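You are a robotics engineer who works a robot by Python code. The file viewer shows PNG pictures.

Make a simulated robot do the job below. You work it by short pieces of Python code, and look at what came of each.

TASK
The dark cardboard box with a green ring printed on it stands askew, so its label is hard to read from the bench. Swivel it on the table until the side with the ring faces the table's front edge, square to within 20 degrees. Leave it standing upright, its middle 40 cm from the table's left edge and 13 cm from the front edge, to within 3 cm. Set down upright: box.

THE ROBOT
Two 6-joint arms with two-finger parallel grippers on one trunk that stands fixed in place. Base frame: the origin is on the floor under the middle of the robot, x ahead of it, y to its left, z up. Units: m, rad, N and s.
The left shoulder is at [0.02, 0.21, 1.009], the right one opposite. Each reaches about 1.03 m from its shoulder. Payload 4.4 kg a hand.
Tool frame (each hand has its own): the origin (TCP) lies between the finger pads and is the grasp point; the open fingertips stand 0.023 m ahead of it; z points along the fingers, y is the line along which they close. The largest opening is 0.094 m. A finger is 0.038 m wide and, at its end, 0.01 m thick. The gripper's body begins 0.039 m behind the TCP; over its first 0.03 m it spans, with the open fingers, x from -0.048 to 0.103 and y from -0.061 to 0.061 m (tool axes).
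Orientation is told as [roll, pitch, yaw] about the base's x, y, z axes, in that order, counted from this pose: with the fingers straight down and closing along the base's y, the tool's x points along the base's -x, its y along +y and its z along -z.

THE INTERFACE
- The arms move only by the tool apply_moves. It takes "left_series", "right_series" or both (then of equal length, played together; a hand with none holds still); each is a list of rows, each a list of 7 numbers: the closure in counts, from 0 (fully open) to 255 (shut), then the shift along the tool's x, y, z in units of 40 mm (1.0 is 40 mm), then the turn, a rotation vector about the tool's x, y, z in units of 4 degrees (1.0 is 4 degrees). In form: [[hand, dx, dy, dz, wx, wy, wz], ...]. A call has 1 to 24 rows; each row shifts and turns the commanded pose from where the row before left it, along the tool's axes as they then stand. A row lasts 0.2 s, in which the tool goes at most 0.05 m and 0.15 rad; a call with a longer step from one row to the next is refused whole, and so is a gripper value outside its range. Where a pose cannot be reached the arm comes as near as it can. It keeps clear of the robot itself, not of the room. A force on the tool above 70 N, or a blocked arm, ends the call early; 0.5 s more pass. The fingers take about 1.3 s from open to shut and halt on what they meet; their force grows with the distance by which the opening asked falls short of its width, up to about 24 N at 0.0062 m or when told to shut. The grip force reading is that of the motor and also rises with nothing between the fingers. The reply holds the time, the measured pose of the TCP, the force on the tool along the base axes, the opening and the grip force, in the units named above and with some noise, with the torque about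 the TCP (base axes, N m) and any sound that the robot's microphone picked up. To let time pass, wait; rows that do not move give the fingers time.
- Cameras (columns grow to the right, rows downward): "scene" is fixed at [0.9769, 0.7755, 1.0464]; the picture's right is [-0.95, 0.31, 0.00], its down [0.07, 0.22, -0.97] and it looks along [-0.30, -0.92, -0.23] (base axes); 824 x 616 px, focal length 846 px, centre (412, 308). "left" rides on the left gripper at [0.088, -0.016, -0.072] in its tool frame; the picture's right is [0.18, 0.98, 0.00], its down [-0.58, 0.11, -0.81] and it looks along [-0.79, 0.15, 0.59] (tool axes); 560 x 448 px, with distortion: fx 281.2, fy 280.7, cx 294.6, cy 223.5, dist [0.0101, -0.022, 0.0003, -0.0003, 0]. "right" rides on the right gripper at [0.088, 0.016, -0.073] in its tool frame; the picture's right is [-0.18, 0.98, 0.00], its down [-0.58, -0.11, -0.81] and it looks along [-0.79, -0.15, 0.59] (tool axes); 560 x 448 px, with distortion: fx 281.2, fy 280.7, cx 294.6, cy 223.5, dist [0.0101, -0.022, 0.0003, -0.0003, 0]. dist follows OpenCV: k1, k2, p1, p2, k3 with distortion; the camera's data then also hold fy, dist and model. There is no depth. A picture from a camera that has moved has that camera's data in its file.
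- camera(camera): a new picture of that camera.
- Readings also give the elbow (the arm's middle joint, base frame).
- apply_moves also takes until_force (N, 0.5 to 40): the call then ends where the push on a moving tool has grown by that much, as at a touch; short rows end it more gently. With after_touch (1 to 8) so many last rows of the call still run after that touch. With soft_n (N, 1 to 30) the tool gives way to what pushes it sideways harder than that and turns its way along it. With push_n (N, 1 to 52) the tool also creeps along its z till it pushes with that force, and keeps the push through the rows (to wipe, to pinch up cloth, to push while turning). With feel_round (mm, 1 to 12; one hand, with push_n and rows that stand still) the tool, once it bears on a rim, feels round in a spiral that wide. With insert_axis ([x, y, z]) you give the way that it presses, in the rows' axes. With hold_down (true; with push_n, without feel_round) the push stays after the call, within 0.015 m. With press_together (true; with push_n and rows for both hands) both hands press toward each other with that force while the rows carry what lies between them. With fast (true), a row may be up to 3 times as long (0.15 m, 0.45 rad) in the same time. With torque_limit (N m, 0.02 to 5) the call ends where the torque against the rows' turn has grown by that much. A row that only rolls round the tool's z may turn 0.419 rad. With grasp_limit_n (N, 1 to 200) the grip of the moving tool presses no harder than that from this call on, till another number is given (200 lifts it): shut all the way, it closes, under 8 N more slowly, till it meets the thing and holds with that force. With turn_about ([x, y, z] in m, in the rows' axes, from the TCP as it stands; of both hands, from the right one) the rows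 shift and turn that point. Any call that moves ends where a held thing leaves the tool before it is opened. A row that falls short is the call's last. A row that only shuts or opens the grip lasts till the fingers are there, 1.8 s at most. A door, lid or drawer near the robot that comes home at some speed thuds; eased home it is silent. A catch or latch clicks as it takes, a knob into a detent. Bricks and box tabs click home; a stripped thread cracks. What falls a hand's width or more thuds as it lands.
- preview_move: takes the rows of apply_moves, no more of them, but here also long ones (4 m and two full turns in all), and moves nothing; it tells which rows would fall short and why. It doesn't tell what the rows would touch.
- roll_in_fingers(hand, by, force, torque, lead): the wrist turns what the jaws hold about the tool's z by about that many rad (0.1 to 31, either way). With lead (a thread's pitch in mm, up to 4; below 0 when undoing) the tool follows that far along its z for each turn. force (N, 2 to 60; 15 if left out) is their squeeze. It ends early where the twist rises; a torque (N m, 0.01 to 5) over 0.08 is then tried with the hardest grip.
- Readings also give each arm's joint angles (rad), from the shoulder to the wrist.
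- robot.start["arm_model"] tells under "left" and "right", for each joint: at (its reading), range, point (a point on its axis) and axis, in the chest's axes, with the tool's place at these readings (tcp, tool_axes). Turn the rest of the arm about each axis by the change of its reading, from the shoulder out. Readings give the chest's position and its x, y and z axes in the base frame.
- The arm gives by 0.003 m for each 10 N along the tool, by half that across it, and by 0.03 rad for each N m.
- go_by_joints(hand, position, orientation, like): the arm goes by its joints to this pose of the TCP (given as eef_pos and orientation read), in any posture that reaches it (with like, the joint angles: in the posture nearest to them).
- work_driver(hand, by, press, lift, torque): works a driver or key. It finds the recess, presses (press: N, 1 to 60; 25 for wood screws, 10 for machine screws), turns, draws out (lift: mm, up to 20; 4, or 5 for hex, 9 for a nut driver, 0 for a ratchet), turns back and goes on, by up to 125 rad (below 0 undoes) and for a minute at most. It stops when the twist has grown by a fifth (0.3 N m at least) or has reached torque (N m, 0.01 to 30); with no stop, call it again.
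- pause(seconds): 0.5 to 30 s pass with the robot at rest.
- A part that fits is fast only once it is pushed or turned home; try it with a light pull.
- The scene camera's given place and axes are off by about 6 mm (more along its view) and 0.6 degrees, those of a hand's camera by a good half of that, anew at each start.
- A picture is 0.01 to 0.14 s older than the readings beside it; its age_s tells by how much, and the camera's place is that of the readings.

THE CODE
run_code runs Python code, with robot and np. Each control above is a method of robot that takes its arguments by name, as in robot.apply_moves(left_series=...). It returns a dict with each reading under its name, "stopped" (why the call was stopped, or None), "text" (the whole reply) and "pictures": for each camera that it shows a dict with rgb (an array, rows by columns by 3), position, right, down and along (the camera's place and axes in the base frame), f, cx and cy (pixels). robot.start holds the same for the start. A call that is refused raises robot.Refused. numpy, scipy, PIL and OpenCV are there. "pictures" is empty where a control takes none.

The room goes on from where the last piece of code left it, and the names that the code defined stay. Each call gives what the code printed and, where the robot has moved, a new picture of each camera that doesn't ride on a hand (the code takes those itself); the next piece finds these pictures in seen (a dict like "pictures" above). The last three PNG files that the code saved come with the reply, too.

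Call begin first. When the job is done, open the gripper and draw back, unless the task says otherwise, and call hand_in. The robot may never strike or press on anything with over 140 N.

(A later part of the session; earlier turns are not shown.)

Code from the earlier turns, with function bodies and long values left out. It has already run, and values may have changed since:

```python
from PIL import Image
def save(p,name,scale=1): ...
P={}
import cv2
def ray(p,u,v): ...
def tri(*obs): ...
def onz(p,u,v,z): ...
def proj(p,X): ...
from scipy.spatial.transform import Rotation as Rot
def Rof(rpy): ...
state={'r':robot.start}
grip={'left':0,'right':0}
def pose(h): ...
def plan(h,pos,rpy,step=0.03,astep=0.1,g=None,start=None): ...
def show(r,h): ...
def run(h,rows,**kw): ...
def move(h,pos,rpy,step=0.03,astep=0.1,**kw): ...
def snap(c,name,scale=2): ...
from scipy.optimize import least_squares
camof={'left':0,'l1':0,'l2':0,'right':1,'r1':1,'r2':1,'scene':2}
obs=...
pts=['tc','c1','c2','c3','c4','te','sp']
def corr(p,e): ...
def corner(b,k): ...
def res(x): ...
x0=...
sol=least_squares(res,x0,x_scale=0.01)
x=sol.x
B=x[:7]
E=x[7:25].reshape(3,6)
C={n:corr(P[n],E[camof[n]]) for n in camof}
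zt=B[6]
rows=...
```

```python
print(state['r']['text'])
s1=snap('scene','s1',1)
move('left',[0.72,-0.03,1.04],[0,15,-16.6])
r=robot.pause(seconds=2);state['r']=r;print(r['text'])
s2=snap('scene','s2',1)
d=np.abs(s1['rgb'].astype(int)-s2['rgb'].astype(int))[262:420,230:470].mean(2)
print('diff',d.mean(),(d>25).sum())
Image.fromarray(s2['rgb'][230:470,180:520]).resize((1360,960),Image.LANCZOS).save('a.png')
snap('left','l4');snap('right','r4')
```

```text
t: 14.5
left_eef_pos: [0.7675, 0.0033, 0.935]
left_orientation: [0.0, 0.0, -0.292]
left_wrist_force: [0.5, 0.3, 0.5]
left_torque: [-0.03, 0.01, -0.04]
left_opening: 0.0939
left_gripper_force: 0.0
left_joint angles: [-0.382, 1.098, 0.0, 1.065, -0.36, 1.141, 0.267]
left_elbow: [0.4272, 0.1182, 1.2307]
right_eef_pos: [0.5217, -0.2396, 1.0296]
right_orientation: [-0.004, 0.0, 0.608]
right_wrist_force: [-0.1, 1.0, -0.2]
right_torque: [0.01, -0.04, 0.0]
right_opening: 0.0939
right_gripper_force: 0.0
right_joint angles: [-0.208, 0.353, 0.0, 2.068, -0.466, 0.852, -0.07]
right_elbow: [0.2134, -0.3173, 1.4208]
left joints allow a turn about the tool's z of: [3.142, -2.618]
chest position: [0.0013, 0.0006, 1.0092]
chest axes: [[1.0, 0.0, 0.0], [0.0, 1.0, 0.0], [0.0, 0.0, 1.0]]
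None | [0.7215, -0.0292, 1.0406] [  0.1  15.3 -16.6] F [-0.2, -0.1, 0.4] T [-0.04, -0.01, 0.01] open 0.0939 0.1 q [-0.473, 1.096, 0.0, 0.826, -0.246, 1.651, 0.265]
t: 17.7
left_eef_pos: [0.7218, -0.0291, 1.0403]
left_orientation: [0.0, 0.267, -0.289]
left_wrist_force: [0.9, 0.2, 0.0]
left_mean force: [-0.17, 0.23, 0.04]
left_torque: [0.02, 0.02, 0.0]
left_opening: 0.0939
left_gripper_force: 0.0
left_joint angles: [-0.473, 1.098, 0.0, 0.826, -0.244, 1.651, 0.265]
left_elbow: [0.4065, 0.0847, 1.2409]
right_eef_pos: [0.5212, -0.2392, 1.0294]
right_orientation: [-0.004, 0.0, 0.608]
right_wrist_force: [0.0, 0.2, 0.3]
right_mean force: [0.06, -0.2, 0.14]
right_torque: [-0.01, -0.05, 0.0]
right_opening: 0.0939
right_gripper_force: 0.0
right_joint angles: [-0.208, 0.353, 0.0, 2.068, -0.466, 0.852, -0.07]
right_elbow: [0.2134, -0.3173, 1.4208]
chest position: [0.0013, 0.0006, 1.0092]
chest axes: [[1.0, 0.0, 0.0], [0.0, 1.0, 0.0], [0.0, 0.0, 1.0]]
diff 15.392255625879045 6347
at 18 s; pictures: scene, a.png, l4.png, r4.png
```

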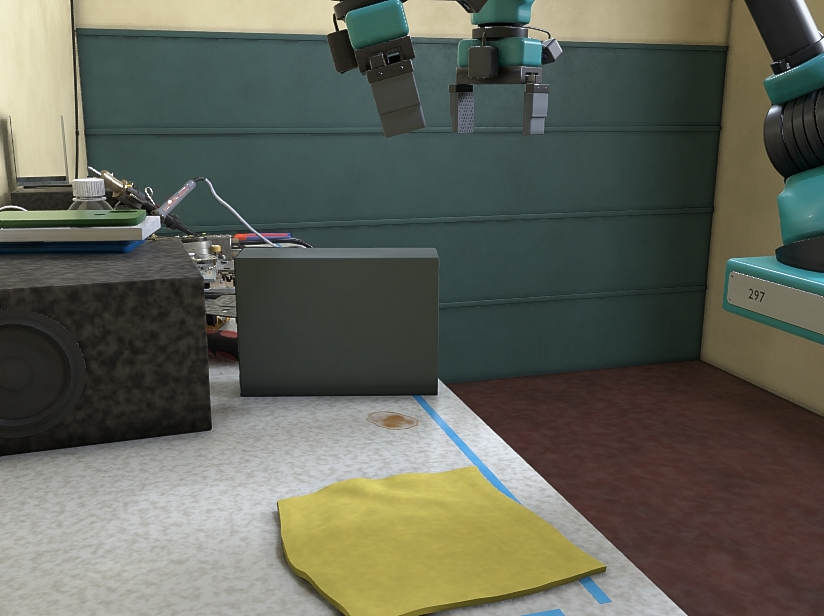

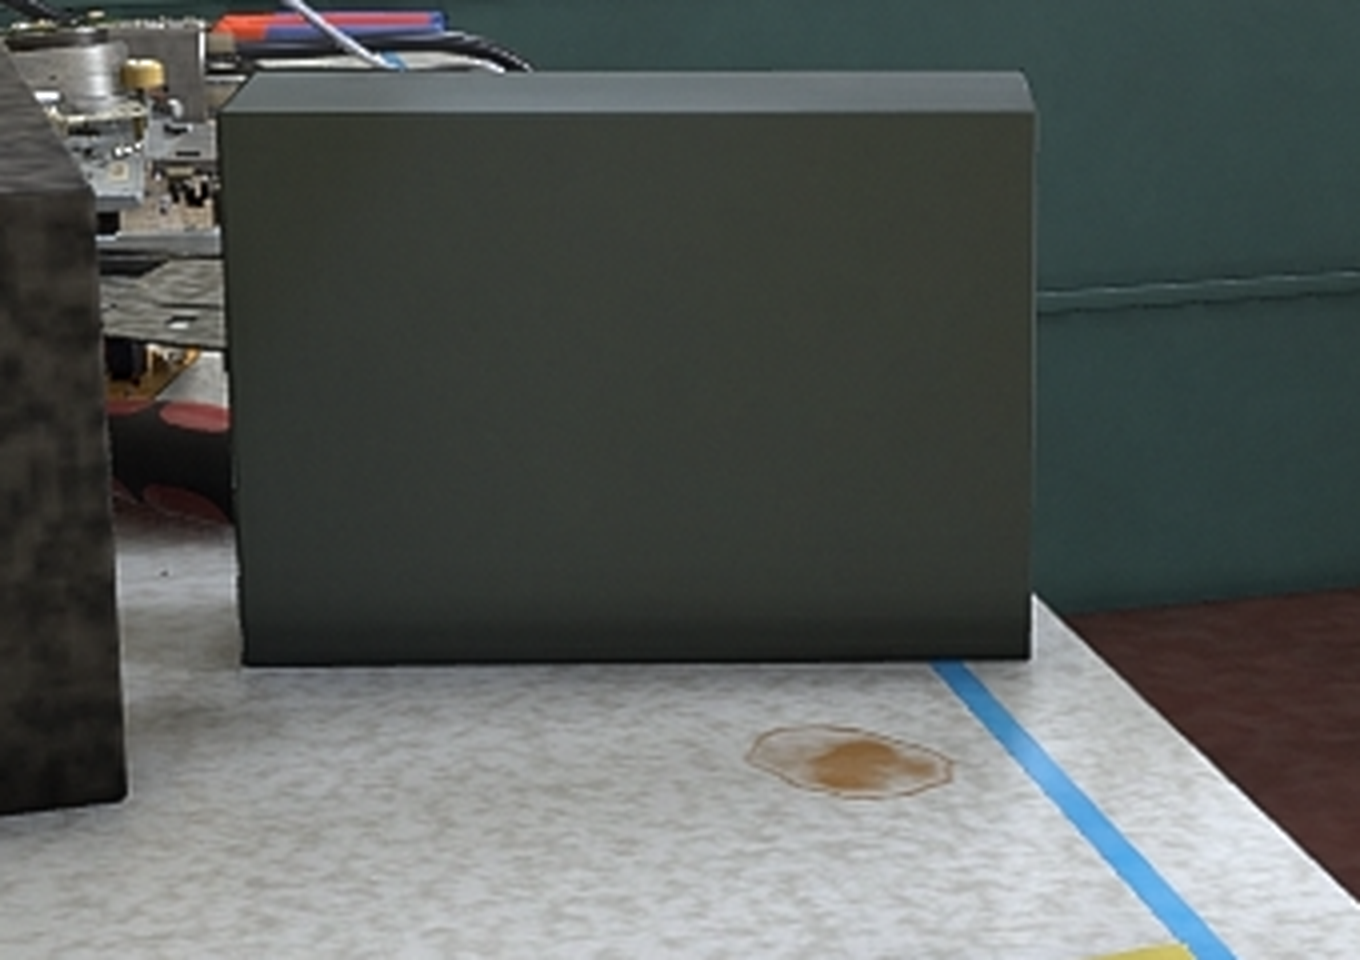

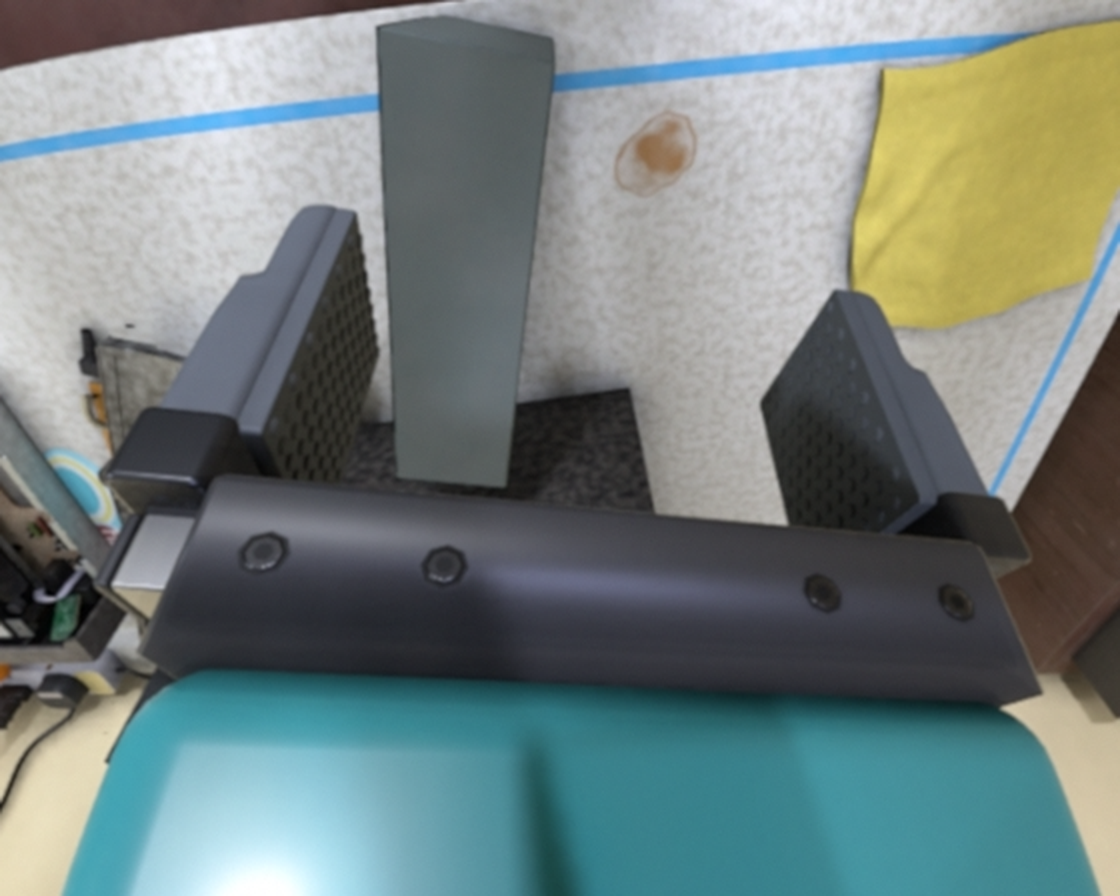

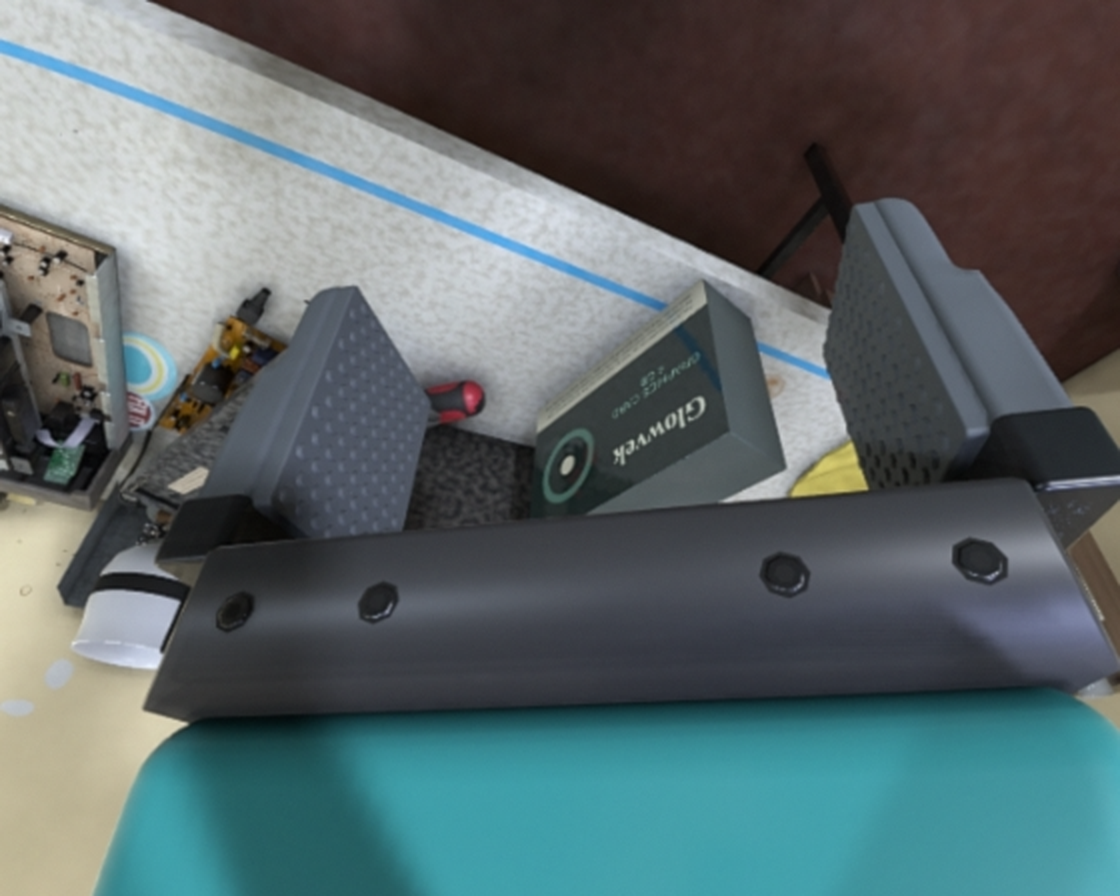

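```python
def fitbox(ob,b0):
    def f(y):
        b=np.r_[y,B[3:]];out=[]
        for n,(ci,o) in ob.items():
            p=corr(P[n],E[ci])
            for k,uv in o.items(): out+=list(proj(p,corner(b,k))-np.array(uv)/(1 if ci==2 else 2))
        return np.array(out)
    s=least_squares(f,b0,x_scale=0.01);print('box',s.x[:2].round(4),np.degrees(s.x[2]).round(1),'rms',np.sqrt(np.mean(s.fun**2)).round(2));return s.x
b1=fitbox({'l4':(0,dict(frt=(398,479),flt=(506,488))),'r4':(1,dict(nrb=(703,280),nlb=(750,319),nlt=(786,468),nrt=(729,431),frb=(537,417))),'s2':(2,dict(flt=(234.5,258),nlt=(439,258),flb=(241,396),nlb=(437.5,394.5)))},B[:3])
prev=s2
for i in range(3):
    r=robot.pause(seconds=2);state['r']=r
    s=robot.camera(camera='scene')['pictures']['scene']
    d=np.abs(s['rgb'].astype(int)-prev['rgb'].astype(int))[240:420,215:470].mean(2)
    print(r['t'],'diff',d.mean().round(2),(d>25).sum());prev=s
```

```text
box [ 0.7708 -0.087 ] -16.3 rms 0.98
19.7 diff 0.8 0
21.7 diff 0.8 0
23.7 diff 0.8 0
at 24 s; pictures: scene
```

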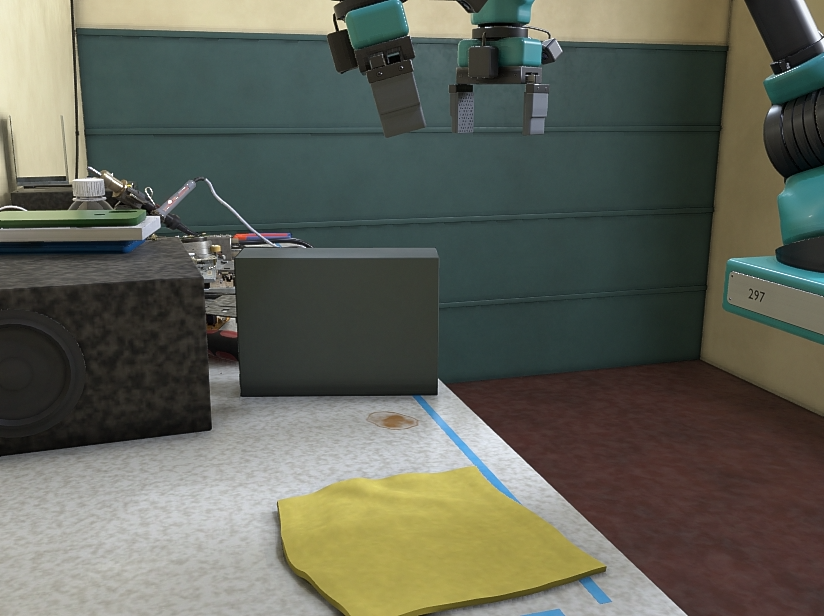

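```python
print(robot.preview_move(left_series=plan('left',[0.771,-0.087,0.865],[0,0,-16.4]))['text'])
move('right',[0.50,-0.30,1.03],[0,0,35])
move('left',[0.771,-0.087,0.98],[0,0,-16.4])
move('left',[0.771,-0.087,0.93],[0,0,-16.4],step=0.012)
r=robot.pause(seconds=1);state['r']=r;show(r,'left')
snap('left','l5');snap('right','r5')
```

```text
every row is in reach
None | [0.5003, -0.3005, 1.0299] [-0.1 -0.1 34.8] F [0.0, -0.3, 0.1] T [0.01, 0.03, 0.01] open 0.0939 0.1 q [-0.094, 0.283, 0.0, 2.107, -0.475, 0.843, -0.18]
None | [0.7707, -0.0869, 0.98] [  0.1   0.  -16.3] F [-0.7, -0.1, -0.1] T [-0.02, -0.01, 0.0] open 0.0939 0.1 q [-0.496, 1.21, 0.0, 0.771, -0.318, 1.344, 0.309]
None | [0.7715, -0.086, 0.9301] [  0.1   0.  -16.3] F [0.5, 0.3, 0.4] T [0.02, 0.0, -0.01] open 0.0939 0.0 q [-0.476, 1.241, 0.0, 0.831, -0.328, 1.251, 0.323]
None | [0.7716, -0.086, 0.9298] [  0.1   0.  -16.3] F [0.0, -0.6, 0.4] T [0.0, -0.02, -0.01] open 0.0939 0.0 q [-0.476, 1.241, 0.0, 0.831, -0.328, 1.251, 0.321]
at 28 s; pictures: scene, l5.png, r5.png
```

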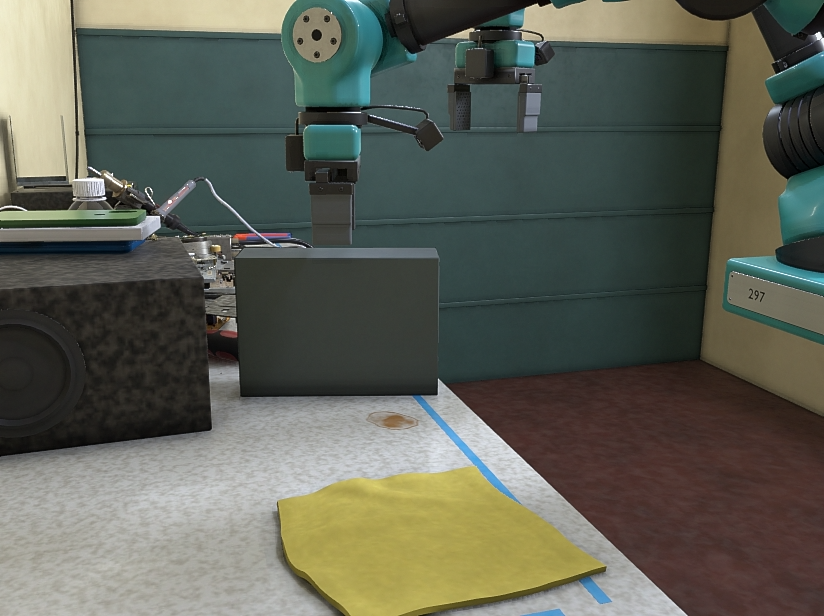

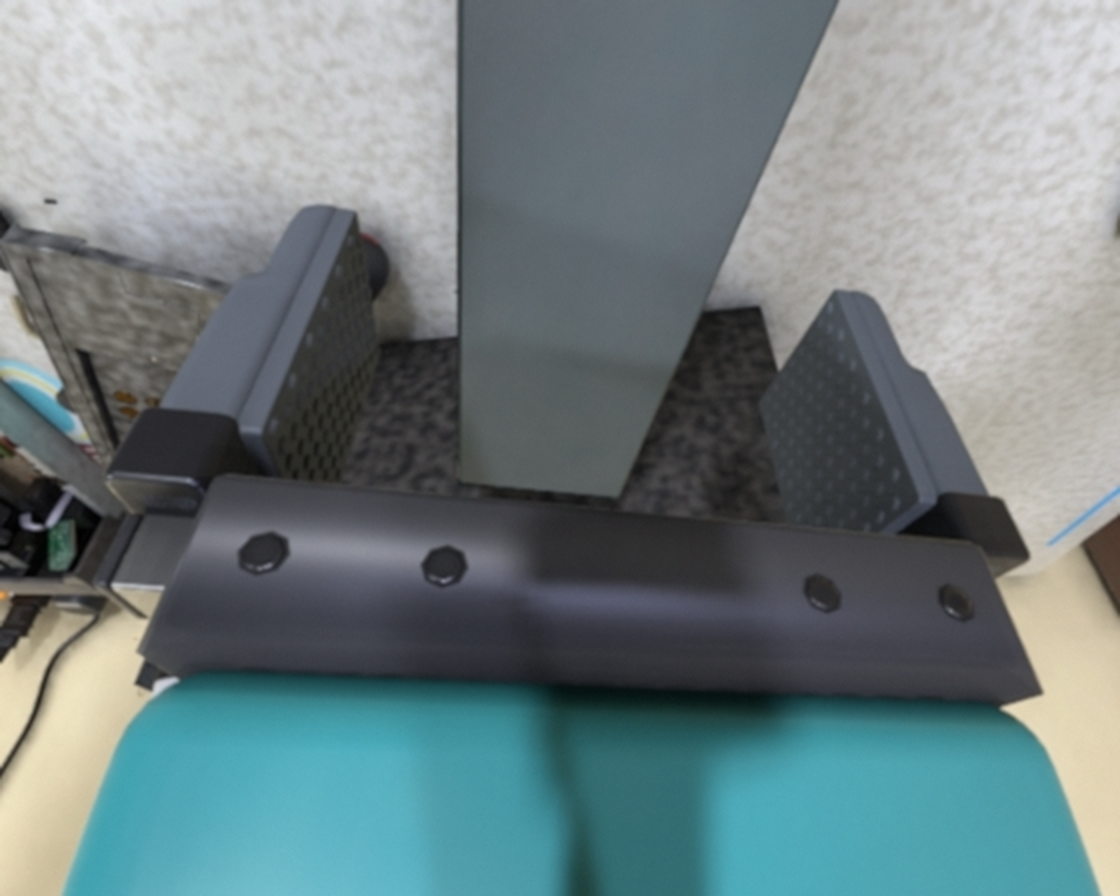

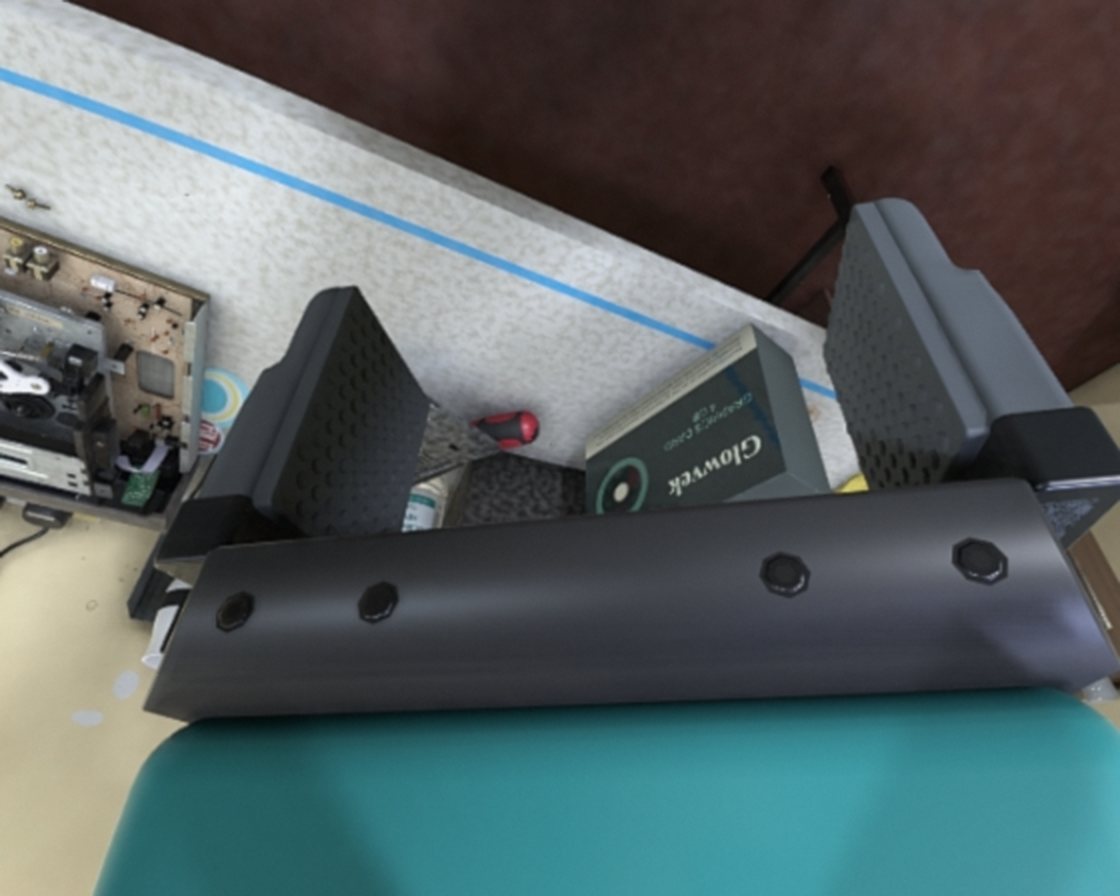

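```python
c=corr(P['l5'],E[0]);zt_=B[6]+B[5];p,R=pose('left')
for uv in [(459,0),(459,480),(837,0),(620,498)]:
    print((R.T@(onz(c,uv[0]/2,uv[1]/2,zt_)-p)).round(4))
r=move('left',[0.771,-0.087,0.862],[0,0,-16.4],step=0.008,until_force=5)
if not r['stopped']:
    grip['left']=255
    r=run('left',[[255,0,0,0,0,0,0]]*5,grasp_limit_n=16);print(r['text'])
snap('left','l6')
```

```text
[ 0.0458 -0.0318  0.0432]
[-0.1043 -0.0317  0.0432]
[0.0576 0.0303 0.0432]
[-0.1067  0.0313  0.0432]
None | [0.7715, -0.0883, 0.8616] [  0.1   0.  -16.3] F [-0.4, -0.3, 0.4] T [-0.02, 0.0, 0.03] open 0.0939 0.1 q [-0.45, 1.3, 0.0, 0.881, -0.349, 1.141, 0.339]
None | [0.7715, -0.0884, 0.8617] [  0.1  -0.2 -16.5] F [-0.3, -0.2, 0.7] T [0.05, 0.23, -0.01] open 0.0614 14.8 q [-0.45, 1.299, 0.0, 0.883, -0.349, 1.138, 0.339]
t: 33.8
left_eef_pos: [0.7715, -0.0884, 0.8617]
left_orientation: [0.001, -0.004, -0.288]
left_wrist_force: [-0.3, -0.2, 0.7]
left_mean force: [0.0, -0.07, 0.35]
left_torque: [0.05, 0.23, -0.01]
left_opening: 0.0614
left_gripper_force: 14.8
left_joint angles: [-0.45, 1.299, 0.0, 0.883, -0.349, 1.138, 0.339]
left_elbow: [0.4321, 0.0458, 1.157]
right_eef_pos: [0.5003, -0.3001, 1.03]
right_orientation: [-0.004, 0.0, 0.608]
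right_wrist_force: [-0.3, 1.0, 0.0]
right_mean force: [-0.1, 0.04, 0.01]
right_torque: [-0.01, 0.04, 0.02]
right_opening: 0.0939
right_gripper_force: 0.0
right_joint angles: [-0.096, 0.283, 0.0, 2.107, -0.476, 0.845, -0.176]
right_elbow: [0.1907, -0.3421, 1.4264]
left joints allow a turn about the tool's z of: [3.316, -2.618]
chest position: [0.0013, 0.0006, 1.0092]
chest axes: [[1.0, 0.0, 0.0], [0.0, 1.0, 0.0], [0.0, 0.0, 1.0]]
at 34 s; pictures: scene, l6.png
```

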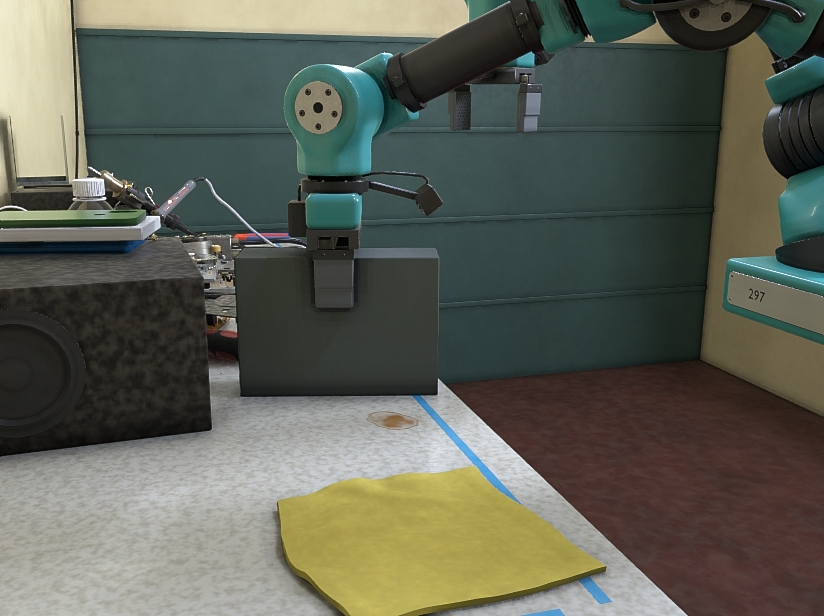

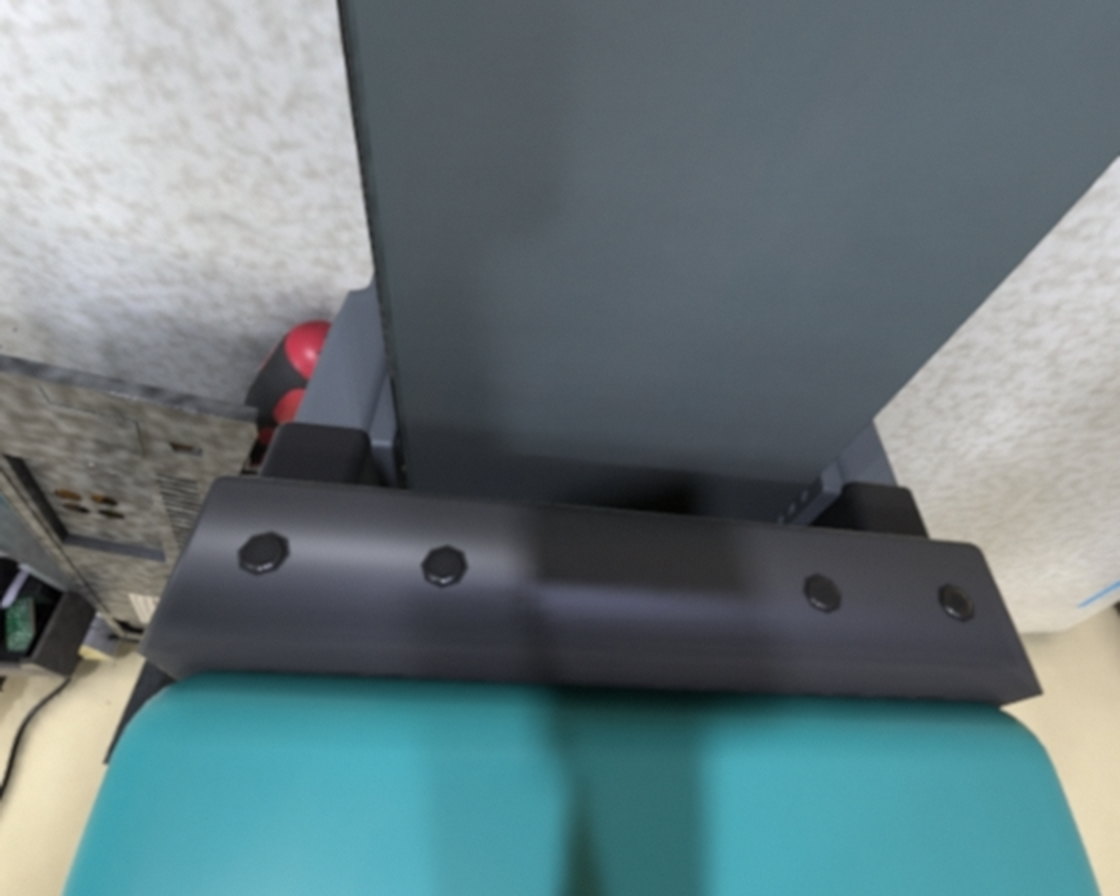

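```python
r=move('left',[0.778,-0.002,0.862],[0,0,-16.5],step=0.005,until_force=12)
print(r['text'])
snap('right','r6')
```

```text
None | [0.7775, -0.0029, 0.8625] [ -0.1  -0.2 -16.5] F [-0.5, 0.0, 0.4] T [-0.11, -0.15, -0.02] open 0.0614 14.8 q [-0.353, 1.197, 0.0, 1.042, -0.379, 1.058, 0.278]
t: 37.8
left_eef_pos: [0.7775, -0.0029, 0.8625]
left_orientation: [-0.001, -0.004, -0.288]
left_wrist_force: [-0.5, 0.0, 0.4]
left_torque: [-0.11, -0.15, -0.02]
left_opening: 0.0614
left_gripper_force: 14.8
left_joint angles: [-0.353, 1.197, 0.0, 1.042, -0.379, 1.058, 0.278]
left_elbow: [0.4418, 0.1077, 1.1853]
right_eef_pos: [0.5003, -0.3001, 1.03]
right_orientation: [-0.004, 0.0, 0.608]
right_wrist_force: [-0.3, -0.5, -0.4]
right_torque: [0.02, -0.01, 0.01]
right_opening: 0.0939
right_gripper_force: 0.0
right_joint angles: [-0.096, 0.283, 0.0, 2.107, -0.476, 0.845, -0.176]
right_elbow: [0.1907, -0.3421, 1.4264]
left joints allow a turn about the tool's z of: [3.142, -2.618]
chest position: [0.0013, 0.0006, 1.0092]
chest axes: [[1.0, 0.0001, 0.0], [-0.0001, 1.0, 0.0], [0.0, 0.0, 1.0]]
at 38 s; pictures: scene, r6.png
```

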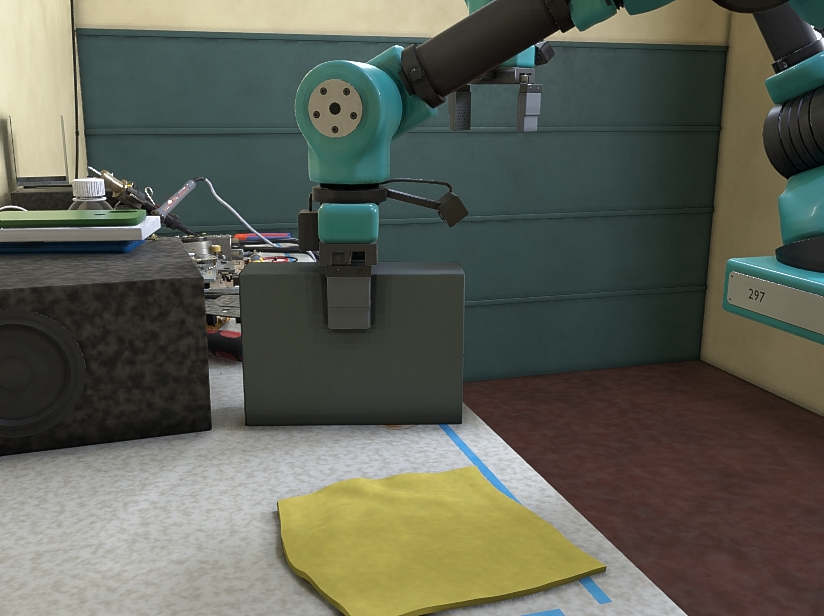

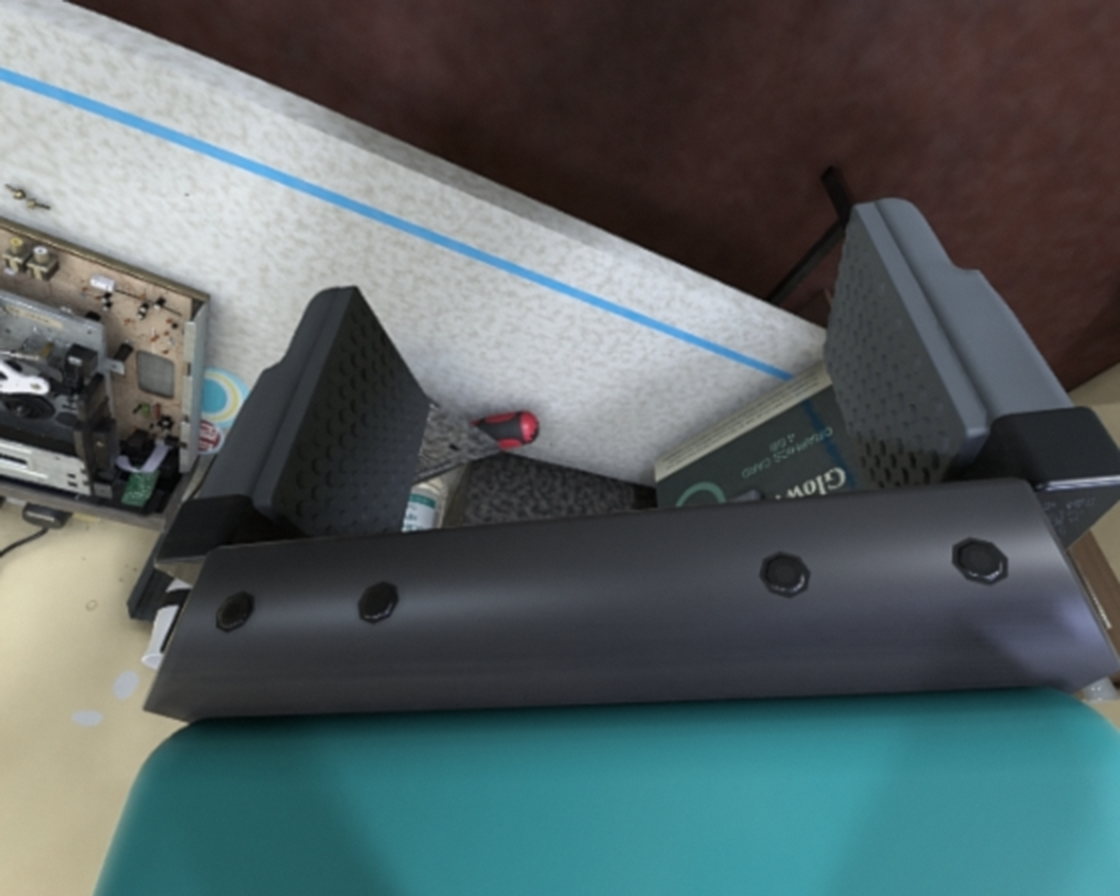

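```python
r=move('left',[0.781,-0.001,0.862],[0,0,-54],step=0.005,astep=0.04,until_force=12)
if not r['stopped']:
    r=move('left',[0.785,0.0,0.862],[0,0,-91.6],step=0.005,astep=0.04,until_force=12)
r=robot.pause(seconds=1);state['r']=r;print(r['text'])
snap('right','r7')
```

```text
None | [0.7819, 0.0008, 0.8616] [ -0.1  -0.1 -53.6] F [-0.9, 1.2, 1.9] T [0.0, 0.17, 0.08] open 0.0614 14.5 q [-0.349, 1.206, 0.0, 1.019, -0.375, 1.072, -0.38]
None | [0.7835, -0.0005, 0.8622] [  0.1  -0.1 -91.6] F [0.5, 0.6, 2.6] T [-0.2, -0.06, 0.1] open 0.0614 14.1 q [-0.347, 1.215, 0.0, 0.997, -0.372, 1.084, -1.051]
t: 46.3
left_eef_pos: [0.7835, -0.0005, 0.8622]
left_orientation: [0.001, -0.002, -1.6]
left_wrist_force: [0.1, -0.4, 3.1]
left_mean force: [-0.37, -0.05, 2.96]
left_torque: [0.21, -0.02, 0.12]
left_opening: 0.0614
left_gripper_force: 14.5
left_joint angles: [-0.347, 1.215, 0.0, 0.998, -0.372, 1.082, -1.052]
left_elbow: [0.4439, 0.106, 1.1796]
right_eef_pos: [0.5003, -0.3001, 1.03]
right_orientation: [-0.004, 0.0, 0.608]
right_wrist_force: [-0.3, 0.4, -0.4]
right_mean force: [0.02, -0.44, 0.19]
right_torque: [0.04, -0.01, 0.02]
right_opening: 0.0939
right_gripper_force: 0.1
right_joint angles: [-0.096, 0.283, 0.0, 2.107, -0.476, 0.845, -0.176]
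right_elbow: [0.1907, -0.3421, 1.4264]
chest position: [0.0013, 0.0006, 1.0092]
chest axes: [[1.0, 0.0, 0.0001], [0.0, 1.0, 0.0], [-0.0001, 0.0, 1.0]]
at 46 s; pictures: scene, r7.png
```

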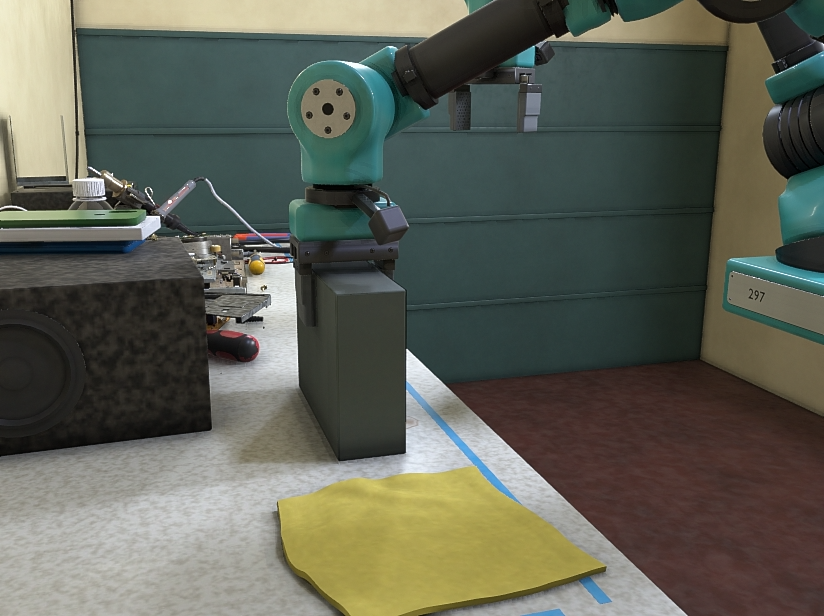

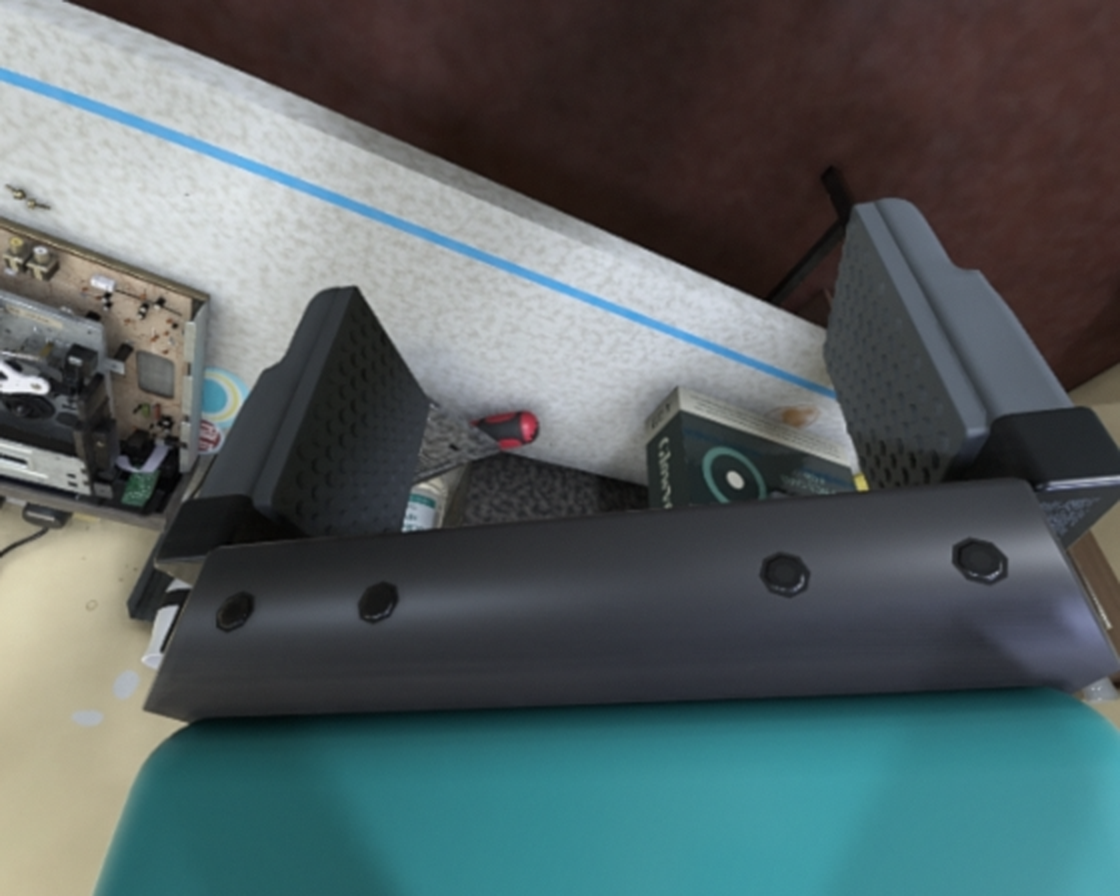

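```python
grip['left']=0
r=run('left',[[0,0,0,0,0,0,0]]*4)
assert r['left_opening']>0.09
r=move('left',[0.784,0.0,0.94],[0,0,-91.6],step=0.01,until_force=6)
assert not r['stopped']
move('left',[0.784,0.0,1.02],[0,0,-91.6])
move('left',[0.62,0.27,1.08],[0,12,-20])
move('right',[0.60,-0.05,1.05],[0,8,10])
snap('left','l8');snap('right','r8');s=snap('scene','s8',1.5)
```

```text
None | [0.7849, -0.0014, 0.8615] [  0.1  -0.1 -91.7] F [-1.0, 0.2, -0.5] T [-0.01, 0.01, 0.01] open 0.0939 0.1 q [-0.347, 1.216, 0.0, 0.993, -0.37, 1.086, -1.052]
None | [0.784, -0.0006, 0.9405] [ -0.5  -0.1 -91.7] F [-0.3, -0.7, -0.5] T [-0.01, 0.0, -0.02] open 0.0939 0.1 q [-0.38, 1.147, 0.0, 0.935, -0.342, 1.222, -1.075]
None | [0.7847, 0.0008, 1.0184] [ -0.1  -0.1 -91.7] F [0.0, 0.2, -0.3] T [0.0, 0.02, 0.01] open 0.0939 0.1 q [-0.412, 1.103, 0.0, 0.826, -0.325, 1.37, -1.1]
None | [0.6166, 0.2675, 1.0819] [  0.3  11.7 -19.9] F [-0.5, -0.3, -0.2] T [0.02, 0.04, 0.01] open 0.0939 0.0 q [-0.169, 0.541, 0.0, 1.571, -0.391, 1.326, 0.007]
None | [0.5982, -0.049, 1.0506] [ 0.1  8.3 10.4] F [0.4, -0.1, -0.1] T [-0.01, -0.02, 0.03] open 0.0939 0.1 q [-0.469, 0.667, 0.0, 1.613, -0.283, 1.182, 0.463]
at 58 s; pictures: scene, l8.png, r8.png, s8.png
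```

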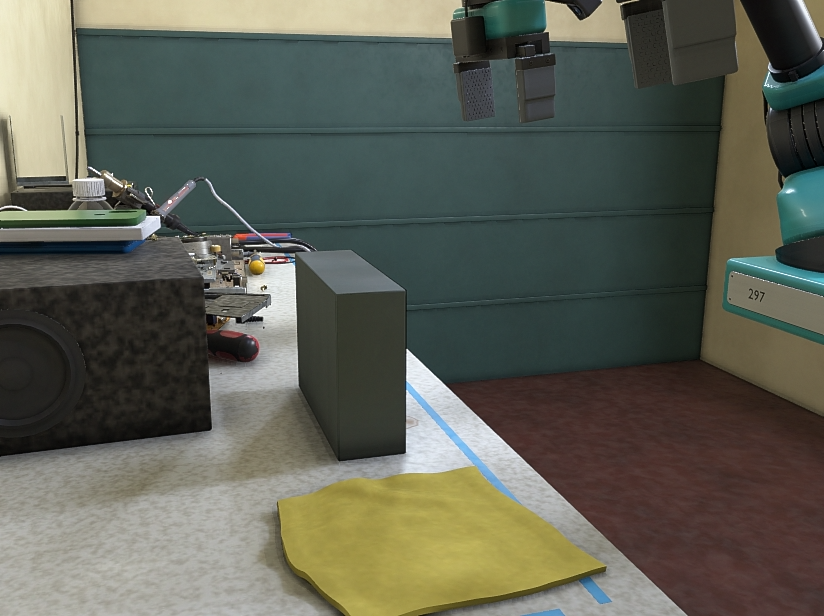

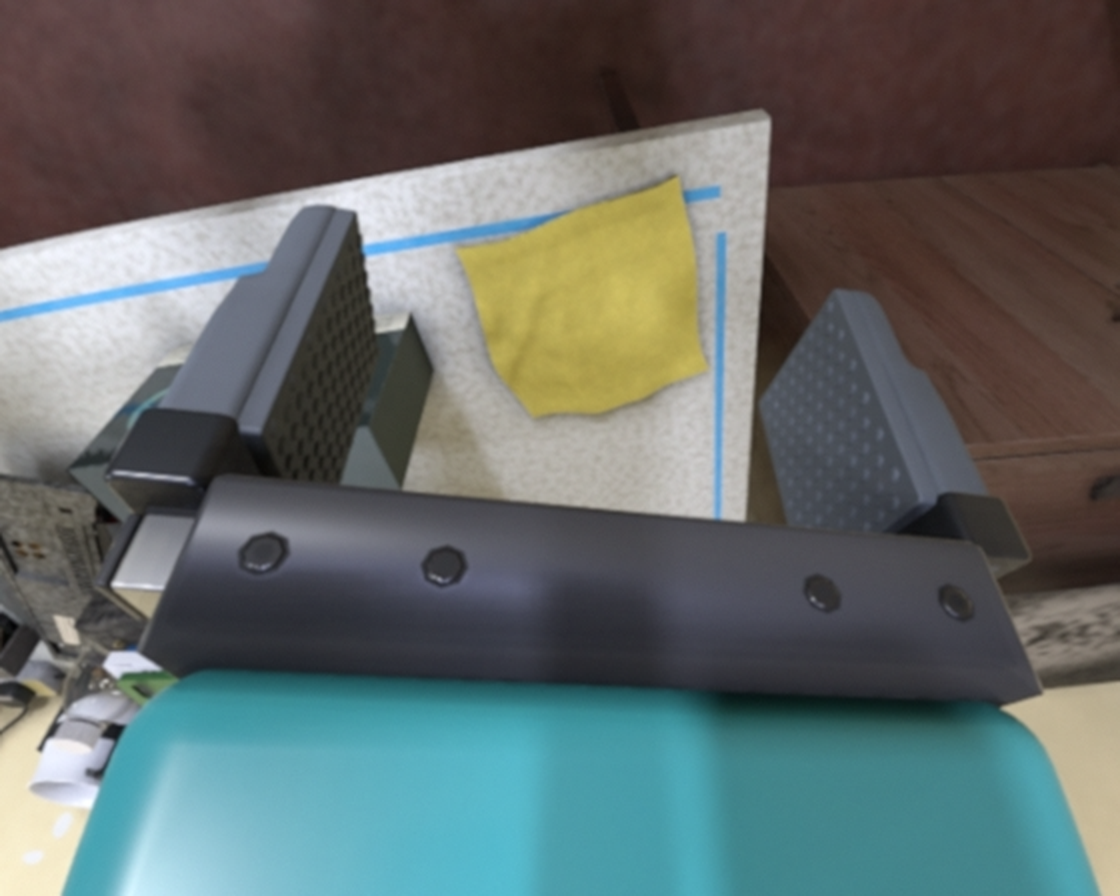

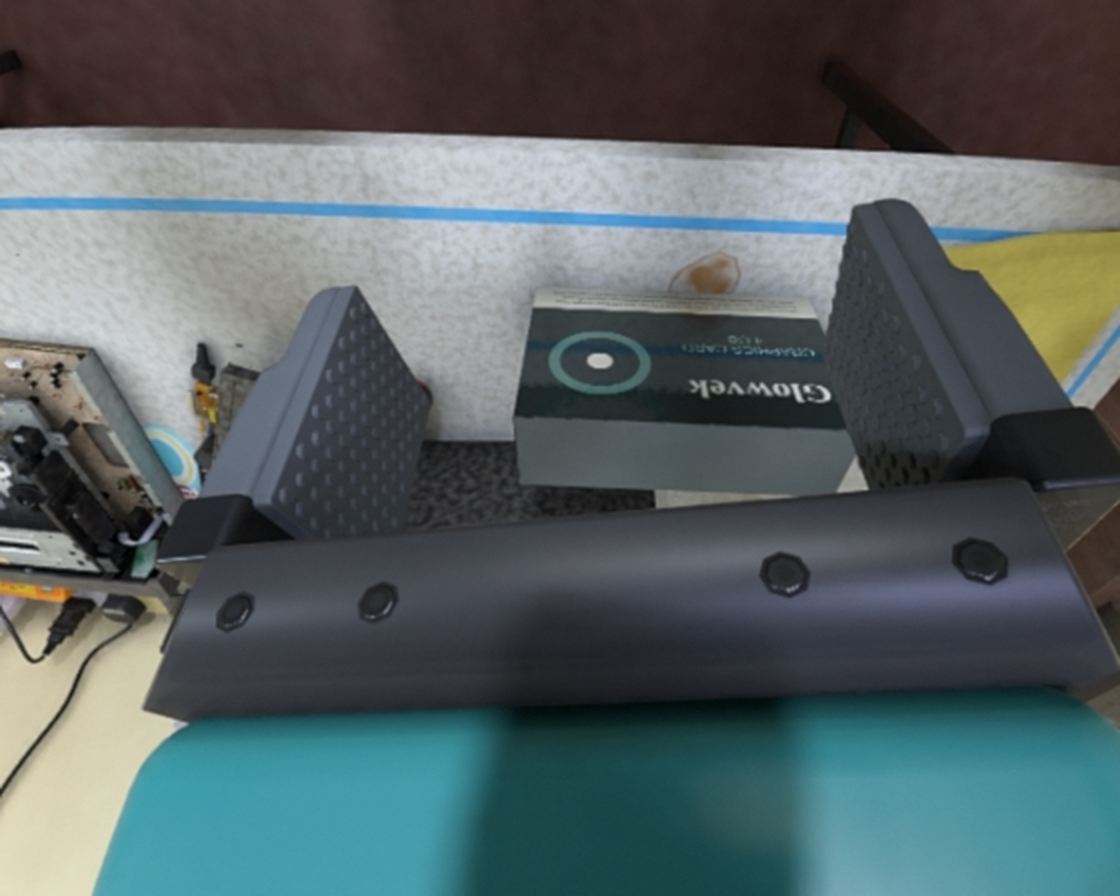

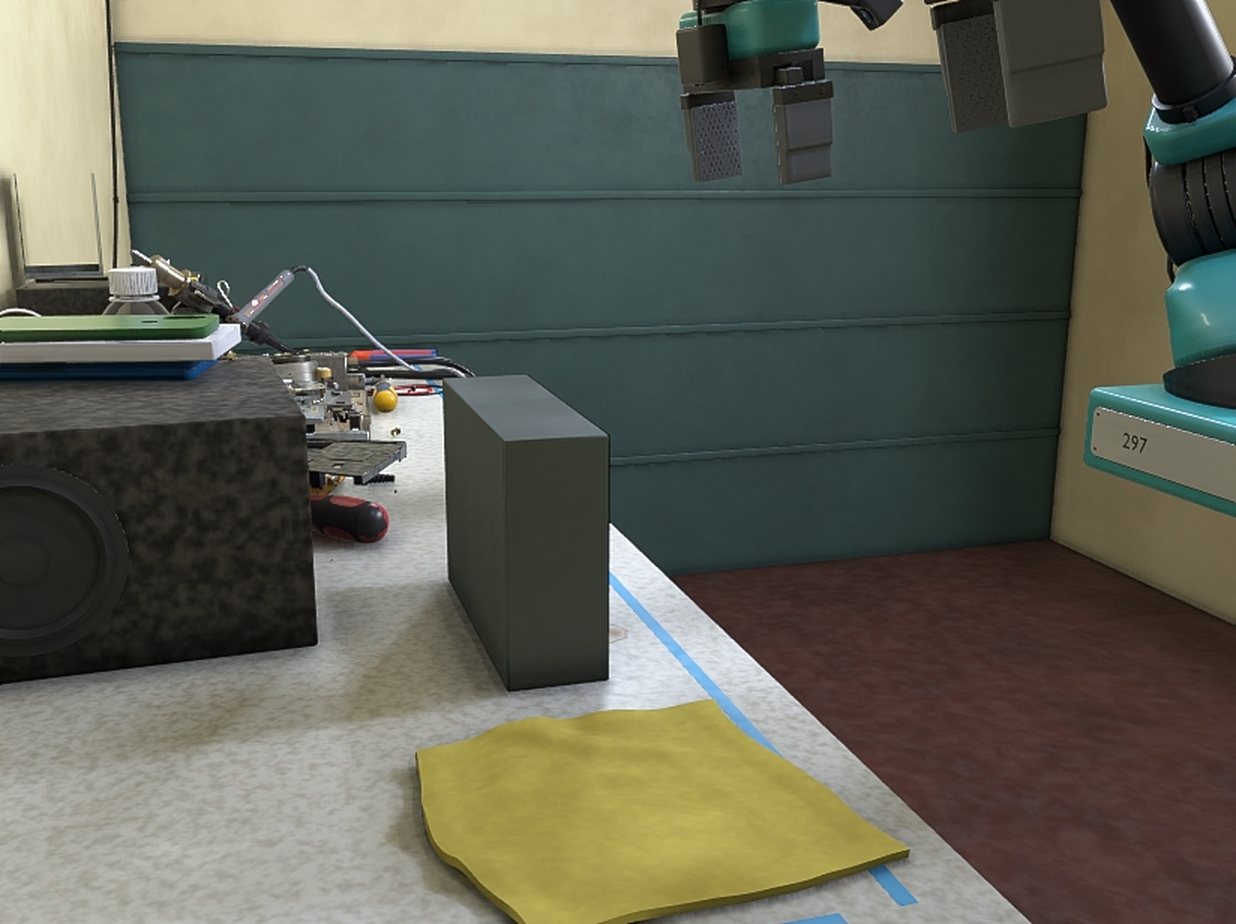

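```python
b2=fitbox({'r8':(1,dict(frb=(535,288),frt=(515,417),flt=(521,484),nrb=(806,297))),'l8':(0,dict(nrb=(410,314),nlb=(433,369),frt=(70,468))),'s8':(2,dict(flt=(295.5,253),frt=(351,250),nlt=(336,294),nrt=(406,290),nlb=(339,460),nrb=(405.5,453),flb=(299,387)))},[0.785,0,-1.6])
cl=corr(P['l8'],E[0]);cr=corr(P['r8'],E[1])
tc=onz(cl,385.5,60.5,zt)[:2];le=onz(cl,373,260,zt)[:2];fe=onz(cr,100,69,zt)[:2]
def dist(a,b,p):
    d=(b-a)/np.linalg.norm(b-a);q=p-a;return abs(d[0]*q[1]-d[1]*q[0])
print(tc,le,fe,'left',dist(tc,le,b2[:2]),'front',dist(tc,fe,b2[:2]),'edge dir',np.degrees(np.arctan2(*(fe-tc)[::-1])))
move('right',[0.52,-0.21,1.03],[0,0,10])
move('left',[0.55,0.26,1.05],[0,0,-10])
r=robot.pause(seconds=10);state['r']=r
s=robot.camera(camera='scene')['pictures']['scene']
d=np.abs(s['rgb'].astype(int)-P['s8']['rgb'].astype(int))[245:465,280:420].mean(2)
print('diff',d.mean().round(2),(d>25).sum())
```

```text
box [0.7862 0.0032] -91.4 rms 0.72
[0.6676 0.4044] [1.0993 0.3953] [ 0.6463 -0.3155] left 0.3985943562318032 front 0.13038411536155456 edge dir -91.6947411737646
None | [0.521, -0.2088, 1.0308] [ 0.2  0.2 10.2] F [-0.3, -0.1, 0.5] T [-0.02, 0.03, 0.01] open 0.0939 0.1 q [-0.262, 0.368, 0.0, 2.065, -0.45, 0.857, 0.408]
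None | [0.5517, 0.26, 1.0499] [  0.   -0.3 -10.2] F [0.3, 0.4, 0.2] T [0.0, 0.01, -0.01] open 0.0939 0.1 q [-0.173, 0.37, 0.0, 1.943, -0.435, 0.934, 0.272]
diff 3.75 831
at 70 s; pictures: scene
```

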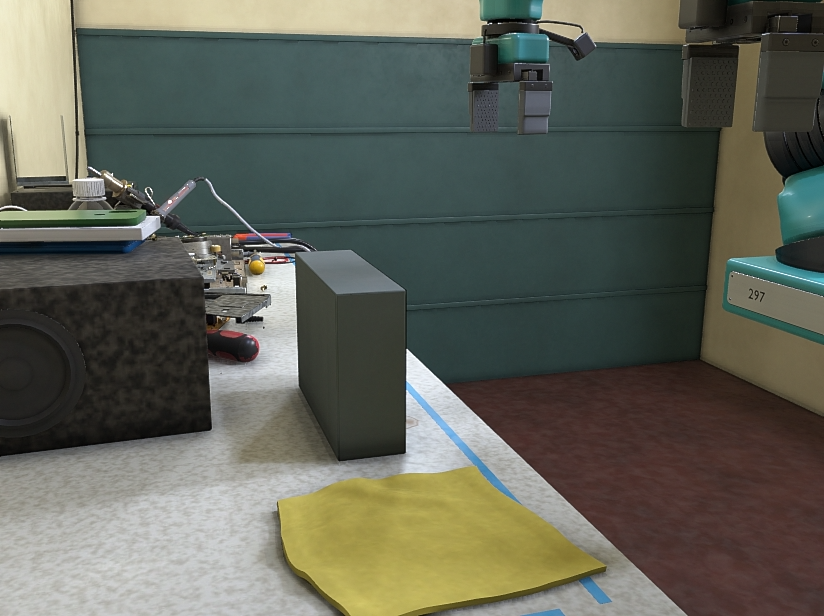

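```python
ims=[]
for q in (P['s8'],s):
    im=cv2.resize(q['rgb'][235:475,270:440].copy(),None,fx=4,fy=4,interpolation=cv2.INTER_CUBIC)
    for uv in [(295.5,253),(351,250),(336,294),(406,290),(339,460),(405.5,453),(299,387)]:
        cv2.circle(im,(int((uv[0]-270)*4),int((uv[1]-235)*4)),4,(255,0,0),1)
    ims.append(im)
Image.fromarray(np.hstack(ims)).save('cmp.png')
```

```text
at 70 s; pictures: cmp.png
```

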